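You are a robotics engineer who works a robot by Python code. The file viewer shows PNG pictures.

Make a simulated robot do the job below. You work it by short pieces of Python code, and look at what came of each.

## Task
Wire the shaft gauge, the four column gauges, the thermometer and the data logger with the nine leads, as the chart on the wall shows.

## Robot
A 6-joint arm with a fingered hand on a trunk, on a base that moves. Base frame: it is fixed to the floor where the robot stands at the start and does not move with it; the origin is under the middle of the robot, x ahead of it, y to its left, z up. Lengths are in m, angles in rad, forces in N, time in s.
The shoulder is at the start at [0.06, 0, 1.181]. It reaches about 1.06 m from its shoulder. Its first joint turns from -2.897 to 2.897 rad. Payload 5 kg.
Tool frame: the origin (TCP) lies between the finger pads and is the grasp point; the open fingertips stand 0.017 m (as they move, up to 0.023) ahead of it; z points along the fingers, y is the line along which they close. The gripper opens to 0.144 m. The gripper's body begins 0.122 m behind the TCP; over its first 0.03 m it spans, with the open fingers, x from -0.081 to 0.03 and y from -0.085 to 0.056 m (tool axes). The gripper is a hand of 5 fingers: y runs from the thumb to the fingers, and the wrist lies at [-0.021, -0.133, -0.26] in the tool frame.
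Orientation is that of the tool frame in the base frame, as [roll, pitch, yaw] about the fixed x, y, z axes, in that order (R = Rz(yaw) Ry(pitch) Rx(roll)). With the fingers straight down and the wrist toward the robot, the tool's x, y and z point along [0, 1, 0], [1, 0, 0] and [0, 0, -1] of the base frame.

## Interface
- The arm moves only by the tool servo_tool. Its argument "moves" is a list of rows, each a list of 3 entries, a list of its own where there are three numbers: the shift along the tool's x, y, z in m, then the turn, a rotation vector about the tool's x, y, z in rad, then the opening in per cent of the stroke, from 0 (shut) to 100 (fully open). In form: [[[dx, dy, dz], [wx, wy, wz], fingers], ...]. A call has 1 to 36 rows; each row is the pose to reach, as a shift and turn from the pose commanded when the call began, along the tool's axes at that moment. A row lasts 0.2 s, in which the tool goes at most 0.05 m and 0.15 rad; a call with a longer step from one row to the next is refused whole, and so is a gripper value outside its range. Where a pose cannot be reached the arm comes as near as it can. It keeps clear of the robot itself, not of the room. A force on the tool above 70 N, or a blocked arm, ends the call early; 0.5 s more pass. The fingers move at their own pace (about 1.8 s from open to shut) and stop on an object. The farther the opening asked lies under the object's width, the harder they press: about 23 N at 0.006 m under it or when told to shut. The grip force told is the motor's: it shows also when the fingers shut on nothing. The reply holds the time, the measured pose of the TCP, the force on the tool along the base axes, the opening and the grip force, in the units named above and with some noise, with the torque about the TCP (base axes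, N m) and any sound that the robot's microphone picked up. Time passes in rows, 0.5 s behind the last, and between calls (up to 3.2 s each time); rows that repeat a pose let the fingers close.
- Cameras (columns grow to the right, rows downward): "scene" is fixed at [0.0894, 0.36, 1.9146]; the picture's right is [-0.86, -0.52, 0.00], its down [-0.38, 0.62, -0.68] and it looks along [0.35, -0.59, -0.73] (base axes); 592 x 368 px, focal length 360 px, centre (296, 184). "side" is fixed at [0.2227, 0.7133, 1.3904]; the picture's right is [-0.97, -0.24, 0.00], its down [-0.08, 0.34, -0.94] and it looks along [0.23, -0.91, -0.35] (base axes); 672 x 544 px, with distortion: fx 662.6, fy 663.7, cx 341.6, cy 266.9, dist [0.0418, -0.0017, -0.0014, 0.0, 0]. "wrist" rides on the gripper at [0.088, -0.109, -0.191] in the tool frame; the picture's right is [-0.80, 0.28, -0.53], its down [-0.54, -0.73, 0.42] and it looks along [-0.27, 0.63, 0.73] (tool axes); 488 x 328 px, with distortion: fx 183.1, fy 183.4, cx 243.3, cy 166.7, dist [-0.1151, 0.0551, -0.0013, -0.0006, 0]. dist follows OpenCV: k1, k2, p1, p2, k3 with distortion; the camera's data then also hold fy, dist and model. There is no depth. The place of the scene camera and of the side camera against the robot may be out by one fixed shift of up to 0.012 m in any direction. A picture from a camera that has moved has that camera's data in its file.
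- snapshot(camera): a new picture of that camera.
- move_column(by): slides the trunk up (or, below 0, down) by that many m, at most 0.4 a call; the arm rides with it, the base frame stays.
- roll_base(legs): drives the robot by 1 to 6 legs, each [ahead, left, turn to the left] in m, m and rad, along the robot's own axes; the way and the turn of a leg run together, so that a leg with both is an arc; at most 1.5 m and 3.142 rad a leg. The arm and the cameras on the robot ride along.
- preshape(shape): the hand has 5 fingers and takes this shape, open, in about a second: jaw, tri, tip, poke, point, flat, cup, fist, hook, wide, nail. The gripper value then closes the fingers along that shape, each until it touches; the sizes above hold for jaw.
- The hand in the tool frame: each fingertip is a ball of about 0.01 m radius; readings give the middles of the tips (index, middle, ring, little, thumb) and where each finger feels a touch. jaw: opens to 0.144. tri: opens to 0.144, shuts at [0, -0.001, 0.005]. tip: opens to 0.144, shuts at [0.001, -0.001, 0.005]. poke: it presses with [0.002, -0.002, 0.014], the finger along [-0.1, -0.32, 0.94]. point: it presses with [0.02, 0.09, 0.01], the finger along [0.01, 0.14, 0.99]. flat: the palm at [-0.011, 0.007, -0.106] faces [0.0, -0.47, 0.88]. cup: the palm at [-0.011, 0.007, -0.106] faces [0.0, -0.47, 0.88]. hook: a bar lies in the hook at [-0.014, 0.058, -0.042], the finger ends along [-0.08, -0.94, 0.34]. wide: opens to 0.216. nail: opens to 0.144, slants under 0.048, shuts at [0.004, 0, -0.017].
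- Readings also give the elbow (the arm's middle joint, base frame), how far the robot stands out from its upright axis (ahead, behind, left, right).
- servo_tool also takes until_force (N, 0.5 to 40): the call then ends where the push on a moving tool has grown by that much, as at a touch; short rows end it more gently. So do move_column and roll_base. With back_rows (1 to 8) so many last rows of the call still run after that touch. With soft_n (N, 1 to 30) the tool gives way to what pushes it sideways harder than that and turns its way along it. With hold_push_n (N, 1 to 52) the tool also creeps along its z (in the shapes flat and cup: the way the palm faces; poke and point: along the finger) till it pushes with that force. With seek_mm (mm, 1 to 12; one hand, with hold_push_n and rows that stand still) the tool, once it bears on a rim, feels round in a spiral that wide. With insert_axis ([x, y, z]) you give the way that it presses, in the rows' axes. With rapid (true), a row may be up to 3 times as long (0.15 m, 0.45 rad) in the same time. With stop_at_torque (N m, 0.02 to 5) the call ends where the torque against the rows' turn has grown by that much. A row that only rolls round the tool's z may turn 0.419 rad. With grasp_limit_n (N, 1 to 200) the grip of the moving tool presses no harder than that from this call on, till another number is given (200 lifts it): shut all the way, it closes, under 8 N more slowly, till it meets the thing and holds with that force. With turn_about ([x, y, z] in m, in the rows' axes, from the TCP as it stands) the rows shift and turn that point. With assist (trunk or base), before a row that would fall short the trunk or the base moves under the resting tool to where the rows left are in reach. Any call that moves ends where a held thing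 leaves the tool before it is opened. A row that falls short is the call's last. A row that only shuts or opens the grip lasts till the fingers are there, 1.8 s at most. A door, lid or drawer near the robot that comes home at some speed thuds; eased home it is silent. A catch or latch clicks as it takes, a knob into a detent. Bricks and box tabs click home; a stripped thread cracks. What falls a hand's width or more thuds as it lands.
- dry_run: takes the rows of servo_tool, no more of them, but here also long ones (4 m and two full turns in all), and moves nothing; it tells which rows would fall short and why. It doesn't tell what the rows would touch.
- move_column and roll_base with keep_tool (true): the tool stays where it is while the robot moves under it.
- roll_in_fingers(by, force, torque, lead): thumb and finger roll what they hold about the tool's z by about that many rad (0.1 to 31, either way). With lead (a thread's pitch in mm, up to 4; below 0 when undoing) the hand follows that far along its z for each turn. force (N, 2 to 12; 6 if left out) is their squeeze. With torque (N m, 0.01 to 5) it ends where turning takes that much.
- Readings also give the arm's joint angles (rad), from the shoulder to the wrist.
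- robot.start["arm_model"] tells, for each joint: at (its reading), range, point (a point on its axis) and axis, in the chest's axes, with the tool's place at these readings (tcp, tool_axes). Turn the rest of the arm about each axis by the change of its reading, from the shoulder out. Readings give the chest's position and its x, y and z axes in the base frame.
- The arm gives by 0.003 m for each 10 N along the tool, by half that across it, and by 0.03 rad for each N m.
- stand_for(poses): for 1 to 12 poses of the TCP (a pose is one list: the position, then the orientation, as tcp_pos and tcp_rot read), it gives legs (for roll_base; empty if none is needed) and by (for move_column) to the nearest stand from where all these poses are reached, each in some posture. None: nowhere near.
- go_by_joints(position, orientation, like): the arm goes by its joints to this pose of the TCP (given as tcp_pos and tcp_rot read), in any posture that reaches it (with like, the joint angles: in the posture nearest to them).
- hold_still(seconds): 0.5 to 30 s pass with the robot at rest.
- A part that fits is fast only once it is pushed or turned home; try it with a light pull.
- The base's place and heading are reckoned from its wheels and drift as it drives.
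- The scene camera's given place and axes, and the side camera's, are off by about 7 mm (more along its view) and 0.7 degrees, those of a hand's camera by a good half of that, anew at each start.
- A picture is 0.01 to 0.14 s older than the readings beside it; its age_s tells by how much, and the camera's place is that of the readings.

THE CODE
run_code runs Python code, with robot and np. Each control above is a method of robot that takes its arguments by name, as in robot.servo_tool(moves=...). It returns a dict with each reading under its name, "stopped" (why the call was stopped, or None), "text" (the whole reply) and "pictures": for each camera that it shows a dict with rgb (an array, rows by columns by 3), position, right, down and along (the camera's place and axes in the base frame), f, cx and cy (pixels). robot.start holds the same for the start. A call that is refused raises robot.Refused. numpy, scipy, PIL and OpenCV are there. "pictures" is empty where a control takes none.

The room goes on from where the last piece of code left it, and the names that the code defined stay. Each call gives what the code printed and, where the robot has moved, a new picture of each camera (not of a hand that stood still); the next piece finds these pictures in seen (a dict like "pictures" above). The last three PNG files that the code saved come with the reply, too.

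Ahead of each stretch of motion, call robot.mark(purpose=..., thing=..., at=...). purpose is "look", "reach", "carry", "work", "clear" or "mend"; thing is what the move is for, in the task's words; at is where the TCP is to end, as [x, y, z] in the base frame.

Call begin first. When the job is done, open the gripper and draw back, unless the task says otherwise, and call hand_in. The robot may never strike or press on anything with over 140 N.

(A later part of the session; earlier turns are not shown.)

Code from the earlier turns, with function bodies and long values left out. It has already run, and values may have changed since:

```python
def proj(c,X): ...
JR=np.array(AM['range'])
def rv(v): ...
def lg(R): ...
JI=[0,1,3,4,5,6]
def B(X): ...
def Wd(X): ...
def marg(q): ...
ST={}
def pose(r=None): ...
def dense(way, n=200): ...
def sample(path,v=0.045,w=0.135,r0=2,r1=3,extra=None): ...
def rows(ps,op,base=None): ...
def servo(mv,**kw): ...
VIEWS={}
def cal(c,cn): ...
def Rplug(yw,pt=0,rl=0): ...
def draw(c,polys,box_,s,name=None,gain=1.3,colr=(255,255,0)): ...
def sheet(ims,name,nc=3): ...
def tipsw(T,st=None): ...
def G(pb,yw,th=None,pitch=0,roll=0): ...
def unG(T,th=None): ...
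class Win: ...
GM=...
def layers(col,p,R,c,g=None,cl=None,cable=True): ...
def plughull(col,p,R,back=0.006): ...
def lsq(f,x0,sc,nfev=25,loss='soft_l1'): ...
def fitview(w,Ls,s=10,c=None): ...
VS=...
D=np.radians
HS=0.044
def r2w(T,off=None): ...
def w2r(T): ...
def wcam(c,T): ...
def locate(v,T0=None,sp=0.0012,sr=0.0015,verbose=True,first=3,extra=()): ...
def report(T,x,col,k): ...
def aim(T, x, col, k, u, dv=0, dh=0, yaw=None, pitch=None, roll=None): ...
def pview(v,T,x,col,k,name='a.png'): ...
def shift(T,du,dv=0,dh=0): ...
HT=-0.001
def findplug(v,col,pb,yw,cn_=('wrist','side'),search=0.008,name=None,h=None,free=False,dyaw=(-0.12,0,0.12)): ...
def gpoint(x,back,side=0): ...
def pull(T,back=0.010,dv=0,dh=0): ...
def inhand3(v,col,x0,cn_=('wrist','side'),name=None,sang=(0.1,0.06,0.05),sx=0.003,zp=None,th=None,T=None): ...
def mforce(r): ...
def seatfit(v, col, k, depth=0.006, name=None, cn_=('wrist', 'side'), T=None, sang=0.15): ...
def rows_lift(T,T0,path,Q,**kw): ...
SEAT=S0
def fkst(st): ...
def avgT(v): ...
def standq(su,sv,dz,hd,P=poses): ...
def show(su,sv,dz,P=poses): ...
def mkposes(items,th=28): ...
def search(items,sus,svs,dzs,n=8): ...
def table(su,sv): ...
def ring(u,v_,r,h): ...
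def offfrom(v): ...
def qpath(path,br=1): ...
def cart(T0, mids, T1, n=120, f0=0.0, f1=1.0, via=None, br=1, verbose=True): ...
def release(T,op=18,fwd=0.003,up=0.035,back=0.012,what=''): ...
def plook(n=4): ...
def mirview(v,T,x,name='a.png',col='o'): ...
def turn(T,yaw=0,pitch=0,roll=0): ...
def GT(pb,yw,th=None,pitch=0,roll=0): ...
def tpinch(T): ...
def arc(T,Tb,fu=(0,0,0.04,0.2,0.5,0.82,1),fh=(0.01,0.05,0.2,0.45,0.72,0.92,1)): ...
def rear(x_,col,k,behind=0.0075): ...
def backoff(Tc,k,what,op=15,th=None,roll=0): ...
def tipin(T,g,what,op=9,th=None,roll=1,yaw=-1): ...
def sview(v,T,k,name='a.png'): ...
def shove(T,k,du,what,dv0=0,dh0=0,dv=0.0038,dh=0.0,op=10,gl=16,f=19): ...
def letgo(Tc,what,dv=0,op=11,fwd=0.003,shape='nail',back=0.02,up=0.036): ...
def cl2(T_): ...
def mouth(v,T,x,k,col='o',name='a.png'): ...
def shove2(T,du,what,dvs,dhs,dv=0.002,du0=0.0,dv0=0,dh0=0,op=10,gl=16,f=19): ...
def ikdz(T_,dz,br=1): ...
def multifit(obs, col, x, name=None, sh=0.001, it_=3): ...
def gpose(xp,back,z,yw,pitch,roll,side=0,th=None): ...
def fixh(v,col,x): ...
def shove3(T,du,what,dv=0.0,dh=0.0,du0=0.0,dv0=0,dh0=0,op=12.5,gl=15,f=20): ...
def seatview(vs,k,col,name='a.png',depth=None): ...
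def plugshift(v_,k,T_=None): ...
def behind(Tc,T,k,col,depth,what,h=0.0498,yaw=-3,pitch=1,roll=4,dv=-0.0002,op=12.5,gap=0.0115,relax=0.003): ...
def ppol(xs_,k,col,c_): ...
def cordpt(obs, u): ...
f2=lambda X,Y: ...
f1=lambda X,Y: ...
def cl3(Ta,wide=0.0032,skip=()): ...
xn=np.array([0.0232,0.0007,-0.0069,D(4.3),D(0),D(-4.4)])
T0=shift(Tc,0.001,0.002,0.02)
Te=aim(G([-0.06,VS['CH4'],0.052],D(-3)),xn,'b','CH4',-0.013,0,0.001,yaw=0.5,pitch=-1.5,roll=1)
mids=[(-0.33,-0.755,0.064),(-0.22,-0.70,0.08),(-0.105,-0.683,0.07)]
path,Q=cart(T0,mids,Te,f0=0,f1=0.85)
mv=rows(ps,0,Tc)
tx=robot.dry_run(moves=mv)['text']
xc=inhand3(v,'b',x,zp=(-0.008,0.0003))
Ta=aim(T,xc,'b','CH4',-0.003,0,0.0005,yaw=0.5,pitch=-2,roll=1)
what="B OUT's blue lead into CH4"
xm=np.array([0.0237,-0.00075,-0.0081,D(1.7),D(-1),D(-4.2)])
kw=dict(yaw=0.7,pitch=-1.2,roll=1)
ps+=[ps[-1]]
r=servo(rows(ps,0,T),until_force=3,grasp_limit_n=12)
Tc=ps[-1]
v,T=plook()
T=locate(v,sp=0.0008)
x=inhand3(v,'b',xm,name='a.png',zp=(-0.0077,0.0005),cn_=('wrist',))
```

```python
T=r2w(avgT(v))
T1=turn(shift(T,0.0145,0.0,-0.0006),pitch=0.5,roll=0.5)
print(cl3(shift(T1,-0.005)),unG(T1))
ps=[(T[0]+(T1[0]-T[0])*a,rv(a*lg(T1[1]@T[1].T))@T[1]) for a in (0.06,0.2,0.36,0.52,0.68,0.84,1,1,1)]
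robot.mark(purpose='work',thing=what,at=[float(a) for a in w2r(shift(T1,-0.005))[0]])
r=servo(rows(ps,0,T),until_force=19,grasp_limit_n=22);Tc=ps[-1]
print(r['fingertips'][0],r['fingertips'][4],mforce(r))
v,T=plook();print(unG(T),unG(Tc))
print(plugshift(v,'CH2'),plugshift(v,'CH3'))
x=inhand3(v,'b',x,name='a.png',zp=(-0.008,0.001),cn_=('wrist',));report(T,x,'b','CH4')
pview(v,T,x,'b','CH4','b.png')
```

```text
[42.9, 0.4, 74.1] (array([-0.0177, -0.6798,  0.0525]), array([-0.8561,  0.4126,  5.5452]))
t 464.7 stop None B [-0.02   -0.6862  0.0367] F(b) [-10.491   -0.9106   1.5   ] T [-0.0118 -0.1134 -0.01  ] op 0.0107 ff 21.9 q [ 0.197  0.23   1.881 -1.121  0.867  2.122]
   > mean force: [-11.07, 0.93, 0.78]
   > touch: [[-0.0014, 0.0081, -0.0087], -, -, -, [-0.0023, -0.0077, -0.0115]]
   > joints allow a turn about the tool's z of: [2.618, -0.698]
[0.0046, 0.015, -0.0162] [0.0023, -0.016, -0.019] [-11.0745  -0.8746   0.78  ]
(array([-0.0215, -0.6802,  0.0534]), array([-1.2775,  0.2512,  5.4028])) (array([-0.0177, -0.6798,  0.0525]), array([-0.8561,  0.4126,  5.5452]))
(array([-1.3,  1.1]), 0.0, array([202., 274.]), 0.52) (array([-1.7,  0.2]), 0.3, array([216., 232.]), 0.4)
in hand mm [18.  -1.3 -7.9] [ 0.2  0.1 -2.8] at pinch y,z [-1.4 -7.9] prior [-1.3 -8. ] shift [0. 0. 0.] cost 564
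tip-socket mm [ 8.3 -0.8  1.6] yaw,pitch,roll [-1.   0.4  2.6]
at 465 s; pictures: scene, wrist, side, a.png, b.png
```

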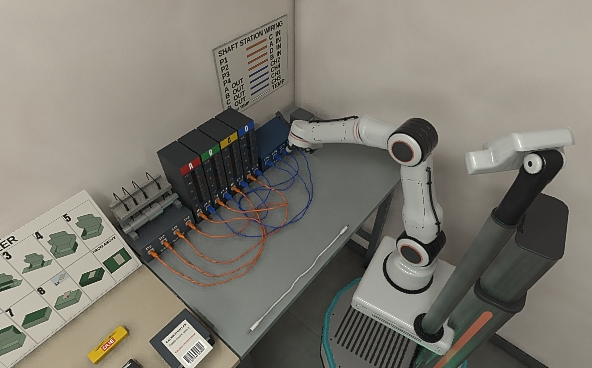

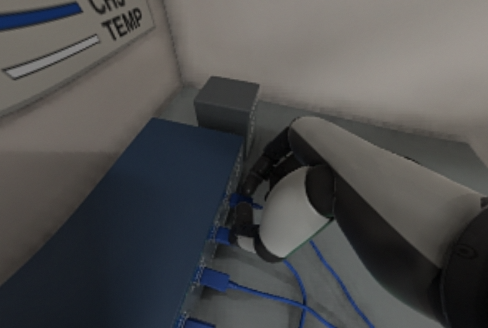

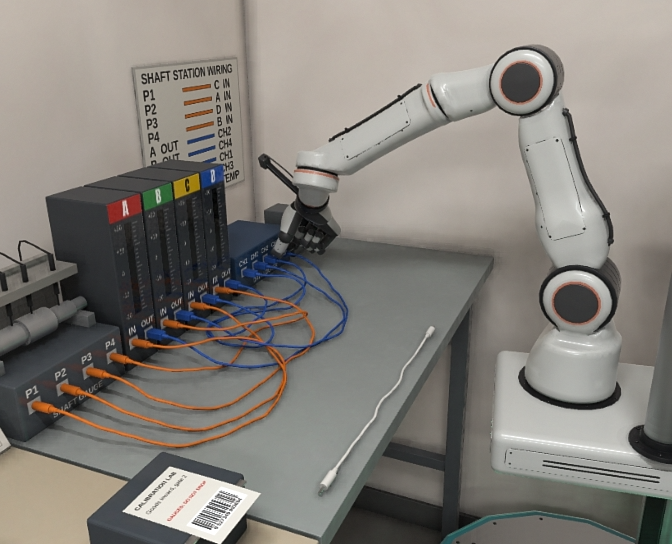

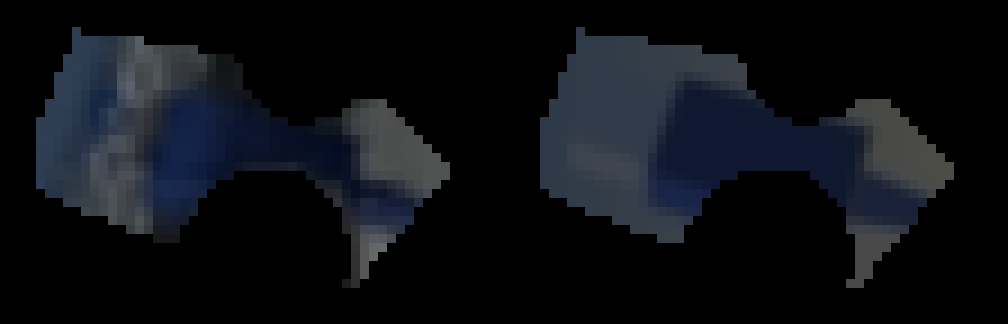

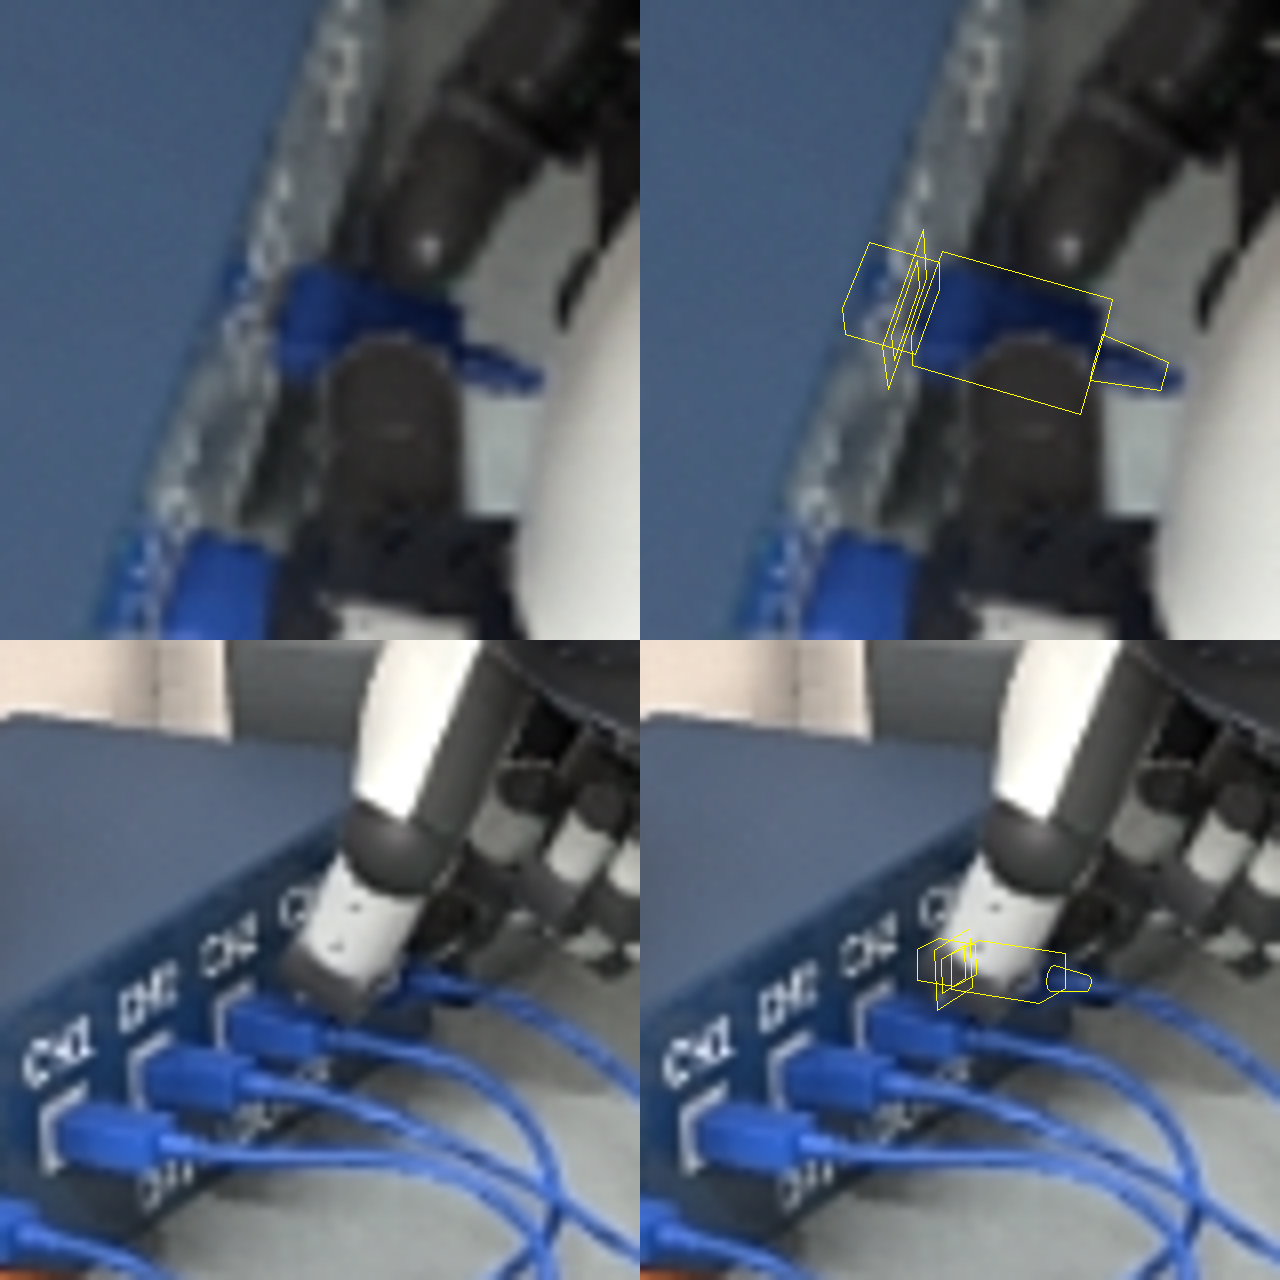

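```python
r,Tc=behind(Tc,T,'CH4','b',0.0078,what,h=0.0498,yaw=-3,pitch=0.3,roll=5,dv=-0.0008,op=11.5,gap=0.0125,relax=0.0035)
print(r['fingertips'][0],r['fingertips'][4])
v,T=plook();print(unG(T));T=locate(v,sp=0.0008);print(unG(T),unG(Tc))
print(plugshift(v,'CH2'),plugshift(v,'CH3'))
xs=seatfit(v,'b','CH4',0.008,name='a.png')
c2=cal(v['side'],'side');c=wcam(v['wrist'],T)
uv=proj(c2,Wd([-0.04,VS['CH4'],HS]))[0];uw=proj(c,Wd([-0.03,VS['CH4'],HS]))[0]
bx=(uv[0]-35,uv[1]-25,uv[0]+45,uv[1]+25);bw=(uw[0]-35,uw[1]-25,uw[0]+45,uw[1]+25)
tp=[t[None] for t in tipsw(T,v['st'])[[0,4]]]
sheet([draw(c2,[],bx,9,gain=2.0),draw(c2,ppol(xs,'CH4','b',c2),bx,9,gain=2.0),draw(c,[],bw,9,gain=2.0),draw(c,ppol(xs,'CH4','b',c)+tp,bw,9,gain=2.0)],'c.png',2)
```

```text
t 466.6 stop None B [-0.0436 -0.6879  0.0319] F(b) [-0.4949 -0.6892 -0.9   ] T [ 0.0063 -0.1003  0.02  ] op 0.0164 ff 0.1 q [ 0.188  0.183  1.955 -1.157  0.881  2.189]
   > joints allow a turn about the tool's z of: [2.618, -0.698]
[0.004, 0.0197, -0.0162] [0.0032, -0.02, -0.0185]
(array([-0.0451, -0.6817,  0.0491]), array([-3.2726,  0.4971,  5.0801]))
locate n 2 shift(b) mm [ 0.9 -0.6  0.1] rot mrad [0.1 0.  0.7] sg [0.2 0.7 0.7 1.5 1.5 1.7] cost 2.4
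(array([-0.0442, -0.6823,  0.0492]), array([-3.2309,  0.4952,  5.0855])) (array([-0.0443, -0.6813,  0.0498]), array([-3. ,  0.3,  5. ]))
(array([-2.4,  0.3]), -0.1, array([182., 271.]), 0.58) (array([-1.7,  0.2]), 1.0, array([197., 229.]), 0.37)
seat depth mm 7.4 of 11.8 yaw,pitch [0.8 1.4] shifts [ 0.1 -0.1 -0.  -0.1 -0.1  0. ] cost 815
at 467 s; pictures: scene, wrist, side, a.png, c.png
```

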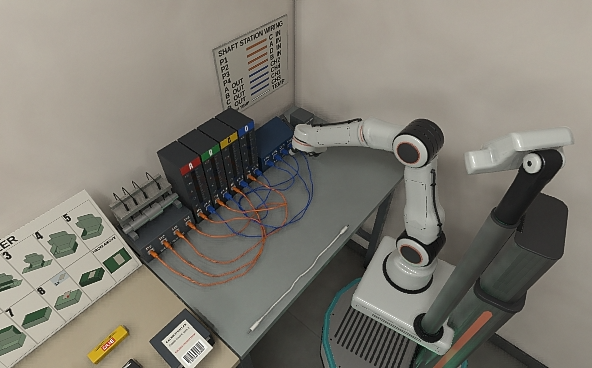

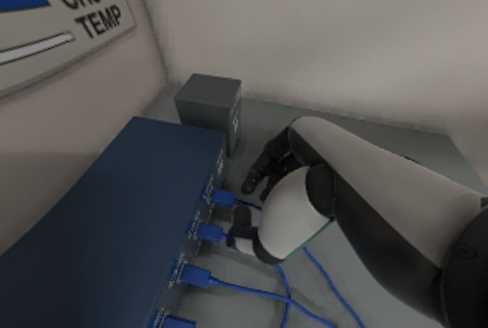

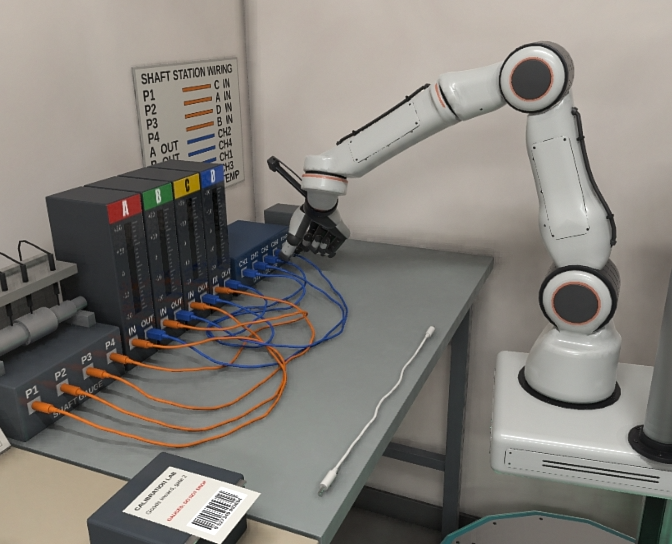

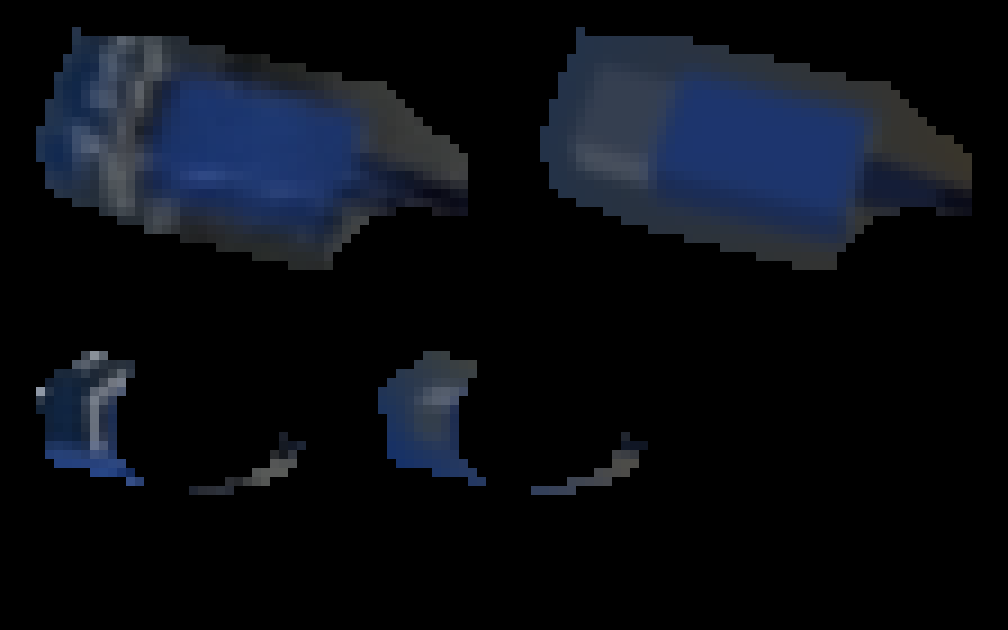

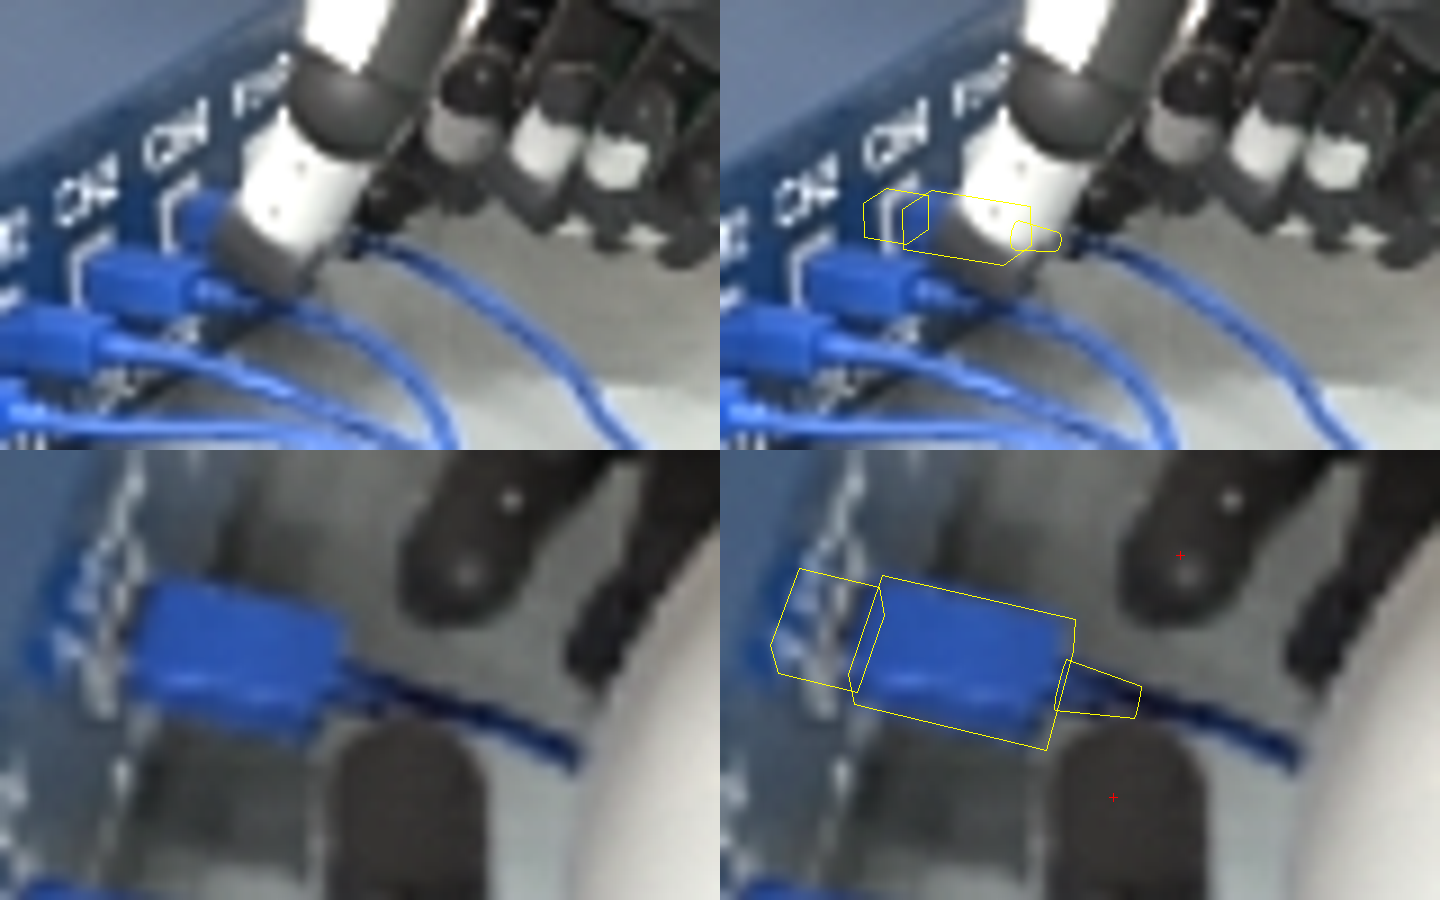

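```python
r,Tc=shove3(T,0.0115,what,dv=0.0003,dh=0.0003,du0=0.001,dv0=0.001,dh0=0.0002,op=11.5,gl=15,f=21)
print(mforce(r))
v,T=plook();print(unG(T),unG(Tc))
SEAT['CH4']='b'
print(plugshift(v,'CH2'),plugshift(v,'CH3'),plugshift(v,'CH4'))
seatview([v],'CH4','b','b.png')
```

```text
t 469.5 stop None B [-0.0377 -0.6865  0.0326] F(b) [-20.3367  -0.1952   0.3   ] T [ 0.0521 -0.1941 -0.09  ] op 0.0 ff 15.3 q [ 0.187  0.204  1.927 -1.15   0.895  2.18 ]
   > mean force: [-19.51, 2.89, -0.01]
   > touch: [[0.0082, 0.0027, -0.0061], -, -, -, [0.006, -0.0043, -0.0072]]
   > joints allow a turn about the tool's z of: [2.618, -0.698]
   > heard: snap
[0.005, 0.008, -0.0147] [0.0019, -0.0103, -0.0181]
[-19.7205  -0.3069  -0.01  ]
(array([-0.039 , -0.6801,  0.05  ]), array([-3.6462,  0.3688,  5.3643])) (array([-0.0317, -0.681 ,  0.0497]), array([-3.2309,  0.4952,  5.0855]))
(array([-1.8,  1.6]), 0.0, array([188., 271.]), 0.44) (array([-1.7,  1.4]), 0.9, array([202., 229.]), 0.34) (array([-0.2,  1.5]), 0.2, array([214., 195.]), 0.23)
at 469 s; pictures: scene, wrist, side, b.png
```

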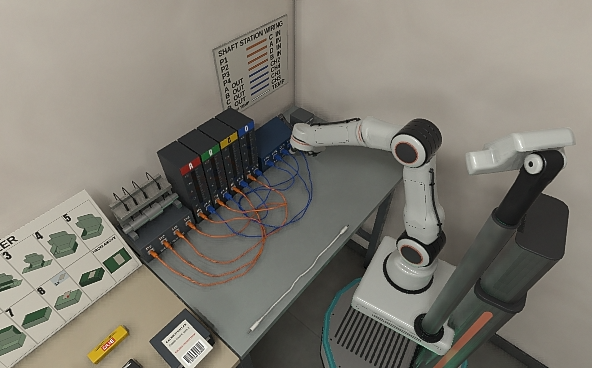

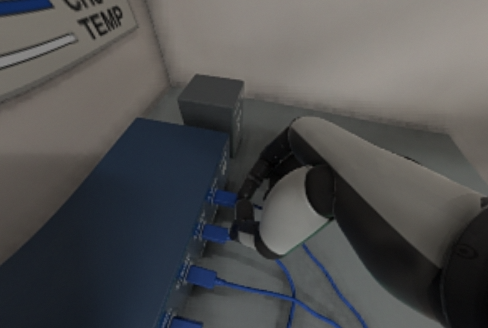

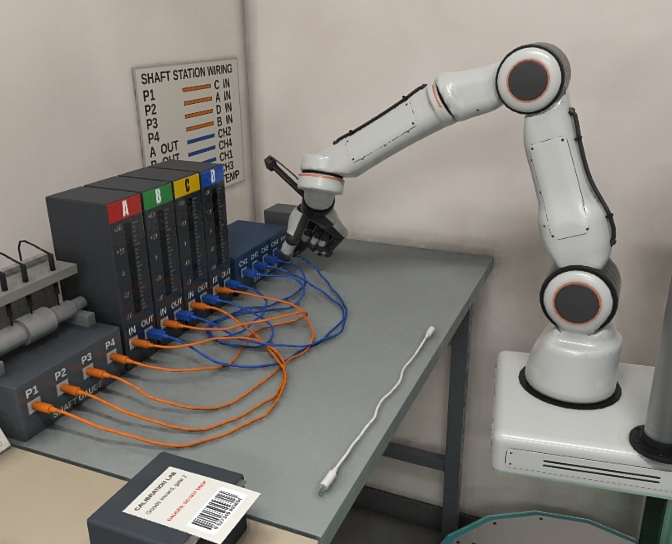

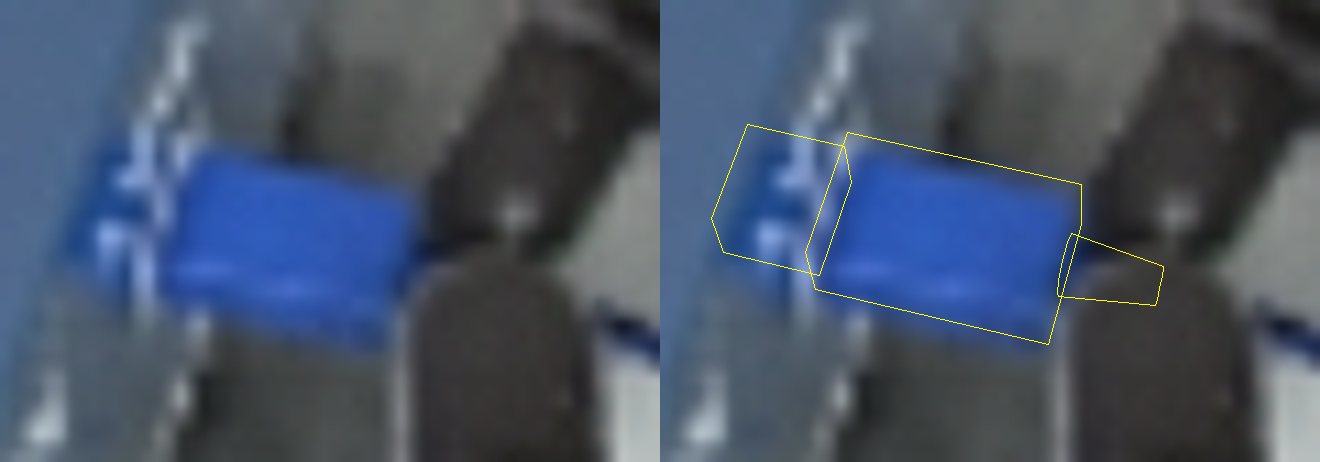

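```python
v_prev=v
robot.mark(purpose='work',thing="light pull on the plug in CH4",at=[float(a) for a in w2r(shift(T,-0.005))[0]])
f=pull(Tc,0.013,0.0,0);Tc=shift(Tc,-0.013,0.0,0)
print(f,ST['fingertips'][0],ST['fingertips'][4])
v,T=plook(6);print(unG(T),unG(Tc))
print(plugshift(v,'CH2'),plugshift(v,'CH3'),plugshift(v,'CH4'))
seatview([v_prev,v],'CH4','b','b.png')
cs=cal(v['side'],'side')
ims=[]
for p in ([-0.412,-0.055,0.005],[-0.414,-0.5,0.005]):
    uv=proj(cs,Wd(p))[0];ims.append(draw(cs,[],(uv[0]-30,uv[1]-30,uv[0]+30,uv[1]+30),11,gain=1.15))
for k in ('L7pre','standR1'):
    vv=VIEWS[k];c=wcam(vv['wrist'],vv.get('T') or r2w(avgT(vv)))
    for p in ([-0.412,-0.055,0.005],[-0.414,-0.5,0.005]):
        uv=proj(c,Wd(p))[0];print(k,uv,np.linalg.norm(Wd(p)-c['position']))
        if 20<uv[0]<470 and 20<uv[1]<310: ims.append(draw(c,[],(uv[0]-30,uv[1]-30,uv[0]+30,uv[1]+30),11,gain=1.5))
sheet(ims,'a.png',2)
```

```text
t 470.6 stop None B [-0.0415 -0.6868  0.0347] F(b) [ 3.6288 -1.7354  0.3   ] T [ 0.056   0.0295 -0.06  ] op 0.0 ff 15.0 q [ 0.187  0.185  1.946 -1.154  0.888  2.183]
   > mean force: [2.09, -1.79, -0.08]
   > touch: [[0.0115, 0.0023, -0.0051], -, -, -, [0.0064, -0.0043, -0.0068]]
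   > joints allow a turn about the tool's z of: [2.618, -0.698]
3.6288424329101376 [0.0075, 0.0095, -0.0141] [0.0044, -0.011, -0.0171]
(array([-0.0426, -0.6801,  0.0512]), array([-3.3523,  0.4761,  5.2228])) (array([-0.0447, -0.681 ,  0.0497]), array([-3.2309,  0.4952,  5.0855]))
(array([-2.4,  1.3]), -0.0, array([185., 270.]), 0.49) (array([-1.7,  0.9]), 1.2, array([199., 228.]), 0.34) (array([-0.8,  1. ]), 0.6, array([212., 194.]), 0.26)
L7pre [ 72.1924 283.8292] 0.2659883570696609
L7pre [637.0082 494.9154] 0.3849325262277226
standR1 [159.0662 236.3492] 0.2944523246714728
standR1 [521.2761 344.6854] 0.43454074616386823
at 471 s; pictures: scene, wrist, side, b.png, a.png
```

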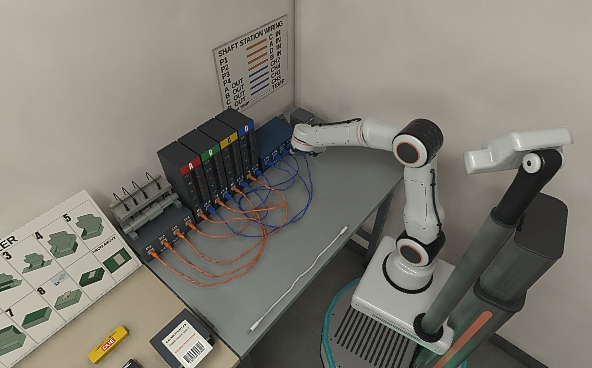

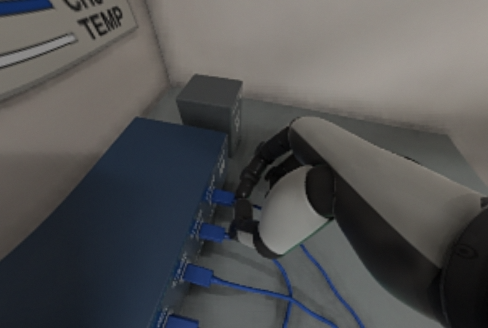

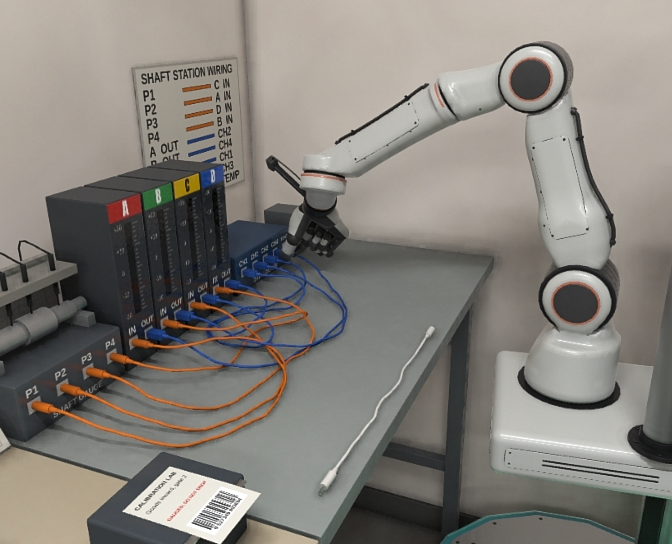

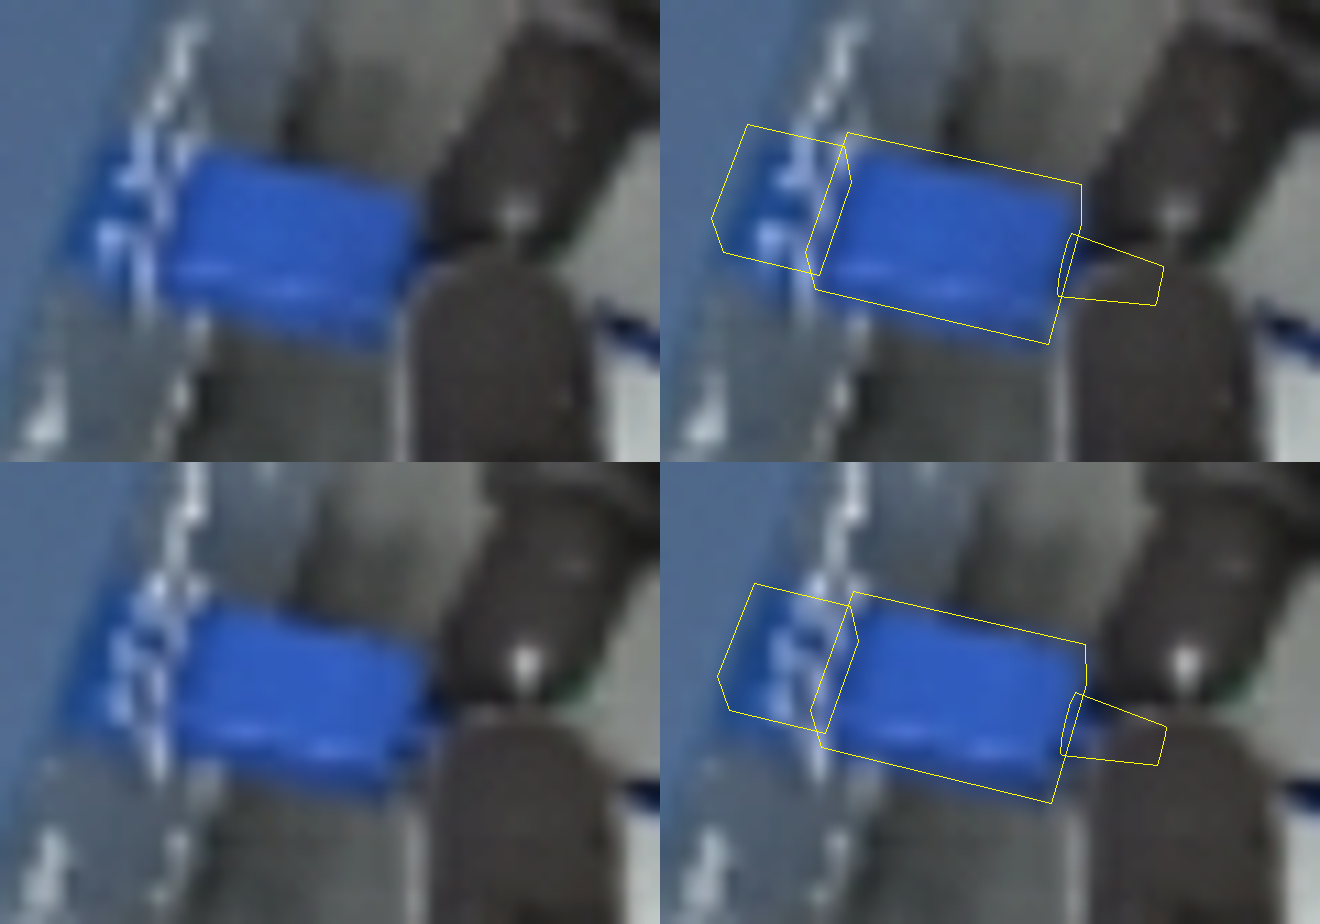

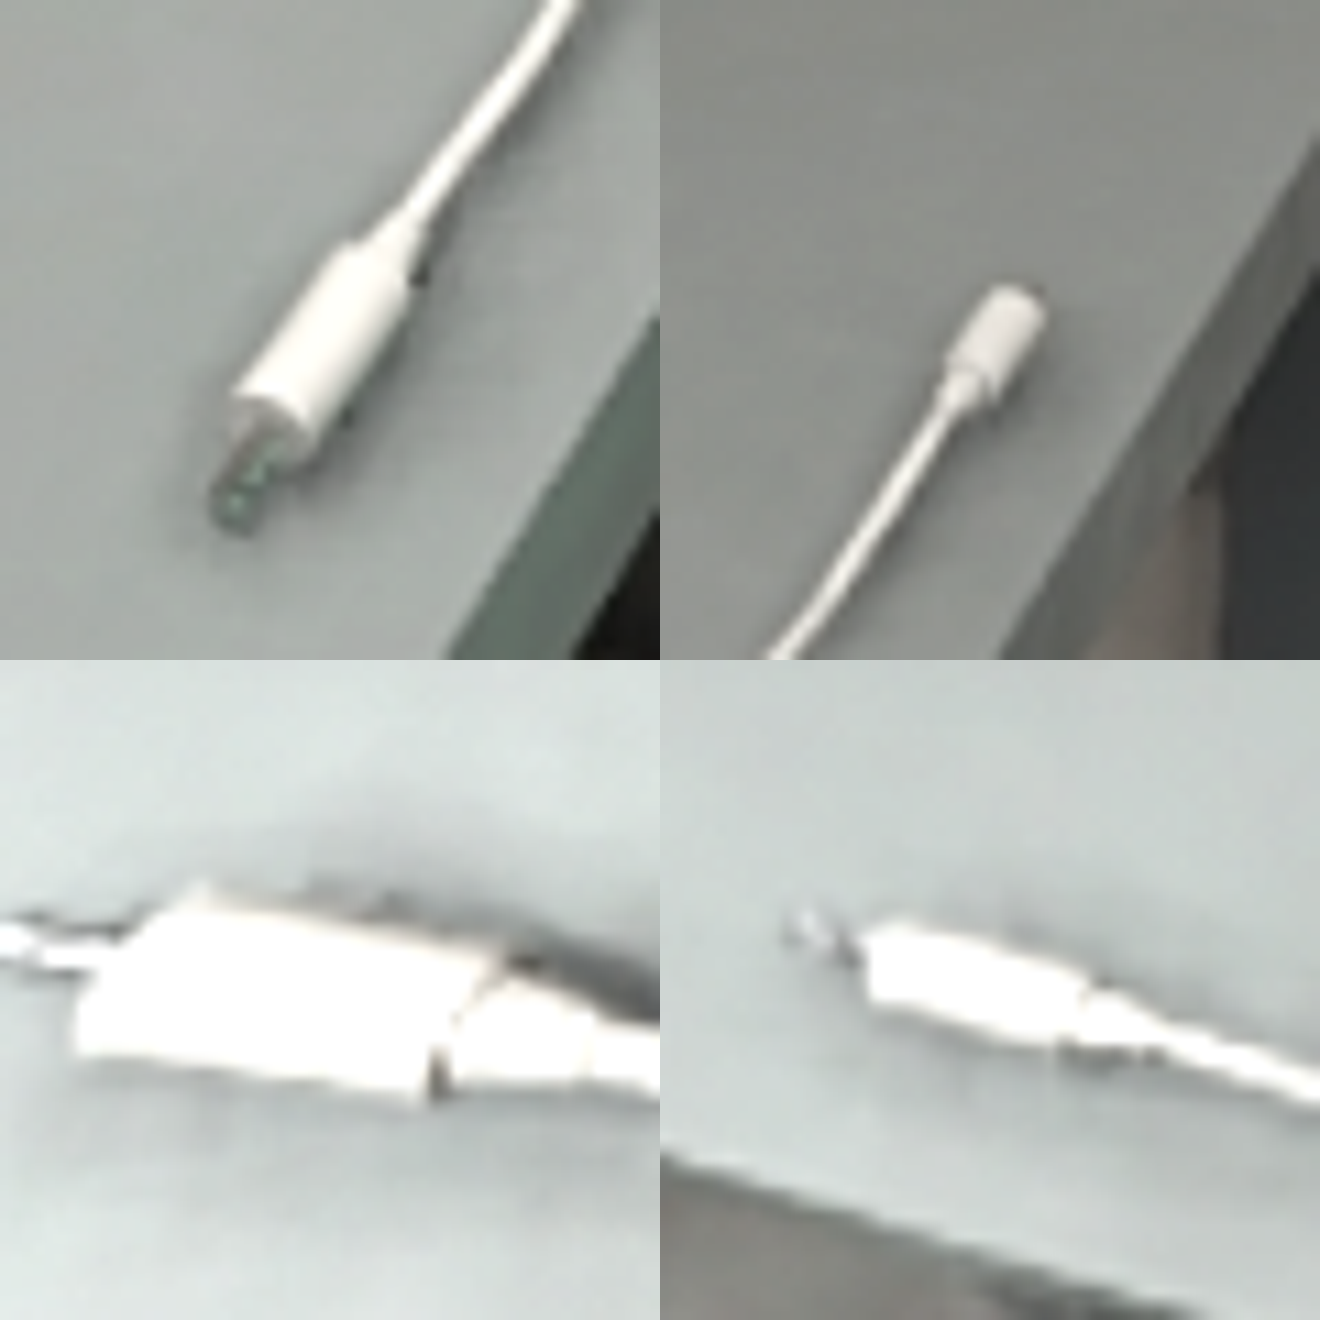

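```python
def vT(k):
    vv=VIEWS[k];return vv['T'] if 'T' in vv else r2w(avgT(vv))
CC=[cs]+[wcam(VIEWS[k]['wrist'],vT(k)) for k in ('L7pre','standR1')]
print([k for k in VIEWS if 0.2<np.linalg.norm(B(wcam(VIEWS[k]['wrist'],vT(k))['position'])-[-0.412,-0.05,0])<0.34] if all('wrist' in VIEWS[k] for k in VIEWS) else '')
# y: per camera (u,v,yaw), then length, dia, pin length, pin dia
y=np.r_[np.tile([-0.412,-0.04,D(90)],3),0.029,0.012,0.014,0.004]
def gg(y): return np.array([y[9],y[10],y[10],y[11],y[12],y[12]])
def pl(y,i): return Wd([y[3*i],y[3*i+1],HT+y[10]/2]),Rplug(y[3*i+2],0,0)
for it in range(4):
    GM['w']=gg(y);ws=[]
    for i,c_ in enumerate(CC):
        p,R=pl(y,i);ws.append((Win(c_,plughull('w',p,R),7 if it==0 else 4),(c_['position']-p)@R))
    f=lambda y:np.concatenate([w.res(layers('w',*pl(y,i),w.c,g=gg(y),cl=cl)) for i,(w,cl) in enumerate(ws)])
    if it==0:
        y[:9],sg,c_=lsq(lambda z:f(np.r_[z,y[9:]]),y[:9],[0.001,0.001,0.03]*3)
    else: y,sg,c_=lsq(f,y,[0.001,0.001,0.03]*3+[0.001]*4)
    print(y[:9].round(4),(y[9:]*1000).round(1),round(c_))
print((sg[9:]*1000).round(2))
sheet([fitview(w,layers('w',*pl(y,i),w.c,g=gg(y),cl=cl),7) for i,(w,cl) in enumerate(ws)],'a.png',1)
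```

```text
['v3', 'v4', 'v5', 'v6', 'v7', 'v8', 'v9', 'v10', 'v11', 'v20', 'v21', 'v22', 'v23', 'v24', 'v30', 'v31', 'v38', 'L4pre', 'L4g', 'v39', 'v41', 'L5g', 'v45', 'L6g', 'v49', 'L7pre', 'L7g', 'standR1', 'v51', 'L8g', 'v52']
[-0.413  -0.0352  1.6084 -0.4112 -0.039   1.5572 -0.4118 -0.0386  1.593 ] [29. 12. 14.  4.] 3237
[-0.4128 -0.0351  1.6099 -0.4112 -0.0405  1.5557 -0.4116 -0.0396  1.5901] [27.5 12.6 14.2  3.6] 2050
[-0.4127 -0.035   1.6074 -0.4112 -0.0405  1.5563 -0.4116 -0.0396  1.5901] [27.5 12.7 14.2  3.6] 2015
[-0.4127 -0.035   1.6074 -0.4112 -0.0405  1.5563 -0.4116 -0.0396  1.5901] [27.5 12.7 14.2  3.6] 2018
[0.06 0.07 0.15 0.07]
at 471 s; pictures: a.png
```

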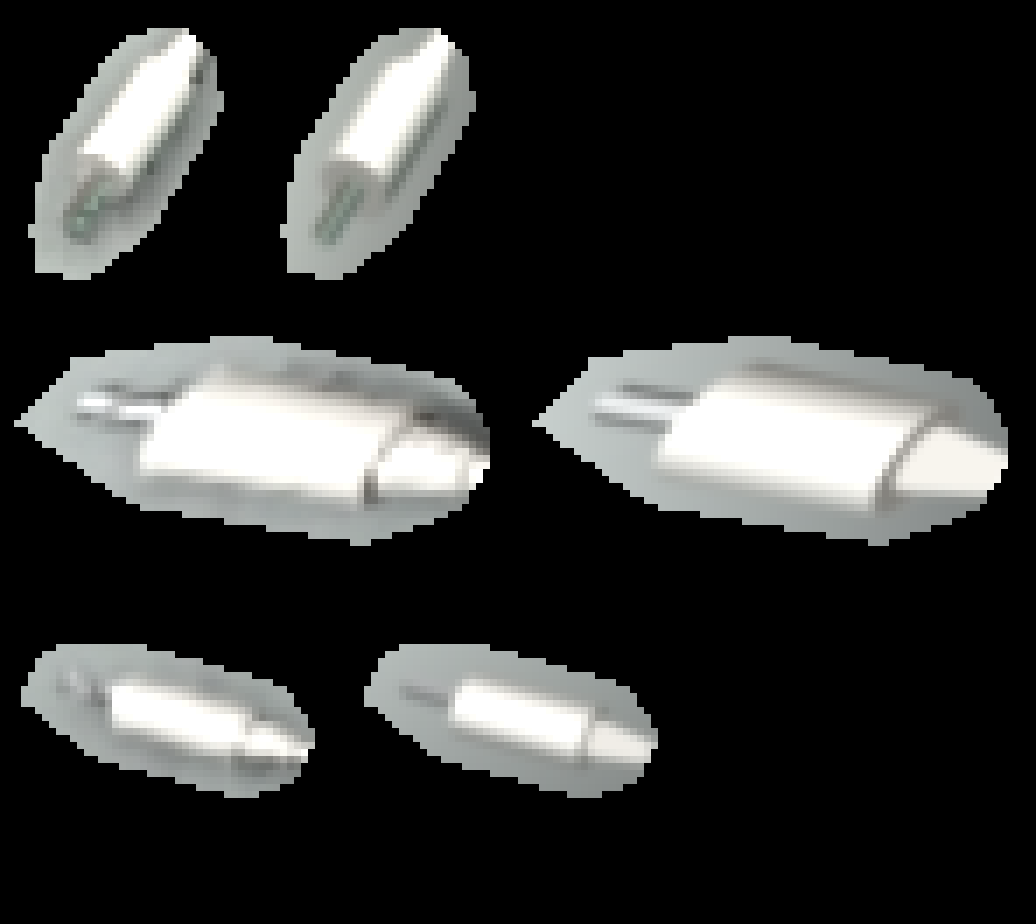

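```python
GM['w']=np.array([0.028,0.012,0.012,0.014,0.0035,0.0035])
x9=findplug(v,'w',(-0.414,-0.515),D(-90),cn_=('side',),search=0.008,name='a.png')
print(ST['text'])
print(JR)
g9=gpoint(x9,0.025)
for dz in (0,-0.05,-0.1,-0.15,-0.2):
    out=[]
    for th,rl in ((30,0),(22,0),(30,-4),(22,-4)):
        q=ikdz(G([*g9,0.01],x9[2]-D(3),D(th),0,D(rl)),dz);out.append((round(marg(q),2),None if q is None else q[JI].round(2).tolist()))
    print(dz,out)
    print('   sockets',[round(marg(ikdz(G([-0.024,VS[k],0.05],D(-3),D(th),0,D(rl)),dz)),2) for k in ('TEMP','RT') for th,rl in ((30,0),(22,0),(22,8))])
```

```text
plug front [-0.4143 -0.5076  0.005 ] yaw,pitch,roll [-91.7   0.    0. ] cost 215 n [264]
time: 470.6
tcp_pos: [0.6674, -0.6259, 0.8967]
tcp_rot: [-3.038, -0.53, -0.28]
force: [3.3, -2.3, 0.3]
mean force: [2.09, -1.79, -0.08]
torque: [0.06, 0.02, -0.06]
opening: 0.0
finger_force: 15.0
shape: nail
fingertips: [[0.0075, 0.0095, -0.0141], [-0.0116, -0.0036, -0.0839], [-0.0356, -0.0063, -0.092], [-0.0523, -0.0075, -0.1005], [0.0044, -0.011, -0.0171]]
touch: [[0.0115, 0.0023, -0.0051], -, -, -, [0.0064, -0.0043, -0.0068]]
joint angles: [0.187, 0.185, 0.0, 1.946, -1.154, 0.888, 2.183]
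elbow: [0.1862, -0.4086, 1.3054]
joints allow a turn about the tool's z of: [2.618, -0.698]
trunk travel left (down, up): [-0.375, 0.215]
robot x, y, heading: [0.0248, -0.3881, -0.005]
stands out: [0.662, 0.319, 0.319, 0.319]
chest position: [0.0245, -0.3886, 0.9668]
chest axes: [[1.0, -0.0089, -0.0011], [0.0089, 1.0, 0.0001], [0.0011, -0.0001, 1.0]]
[[-2.8623  2.8623]
 [-1.4661  2.0595]
 [ 0.      0.    ]
 [ 0.0349  2.5656]
 [-2.8623  2.8623]
 [-2.8623  2.8623]
 [-3.002   3.002 ]]
0 [(-0.08, [-0.31, 0.15, 2.14, -0.71, 2.04, -3.09]), (-0.1, [-0.25, 0.08, 2.17, -0.64, 1.99, 3.1]), (-0.12, [-0.29, 0.2, 2.11, -0.73, 2.1, 3.12]), (-0.03, [-0.23, 0.13, 2.14, -0.66, 2.05, 3.03])]
   sockets [0.68, 0.8, 0.82, 0.73, 0.85, 0.89]
-0.05 [(-0.08, [-0.31, 0.07, 2.09, -0.82, 2.23, 3.08]), (0.01, [-0.25, 0.01, 2.11, -0.75, 2.18, 2.99]), (0.0, [-0.29, 0.11, 2.07, -0.86, 2.3, 3.0]), (0.09, [-0.23, 0.06, 2.09, -0.78, 2.25, 2.92])]
   sockets [0.73, 0.86, 0.89, 0.78, 0.91, 0.96]
-0.1 [(0.08, [-0.31, 0.01, 2.03, -0.98, 2.46, 2.92]), (0.15, [-0.25, -0.05, 2.04, -0.89, 2.4, 2.85]), (0.18, [-0.29, 0.05, 2.01, -1.03, 2.54, 2.82]), (0.24, [-0.23, -0.0, 2.02, -0.94, 2.48, 2.76])]
   sockets [0.81, 0.94, 0.98, 0.86, 0.99, 1.05]
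-0.15 [(0.11, [-0.31, -0.04, 1.95, -1.23, 2.75, 2.67]), (0.19, [-0.25, -0.09, 1.96, -1.11, 2.67, 2.63]), (-0.04, [-0.29, 0.0, 1.93, -1.35, 2.9, 2.5]), (0.07, [-0.23, -0.04, 1.94, -1.2, 2.8, 2.5])]
   sockets [0.9, 1.04, 1.08, 0.95, 1.09, 1.06]
-0.2 [(-9, None), (-9, None), (-9, None), (-9, None)]
   sockets [1.01, 1.06, 1.0, 1.06, 1.0, 0.93]
at 471 s; pictures: a.png
```

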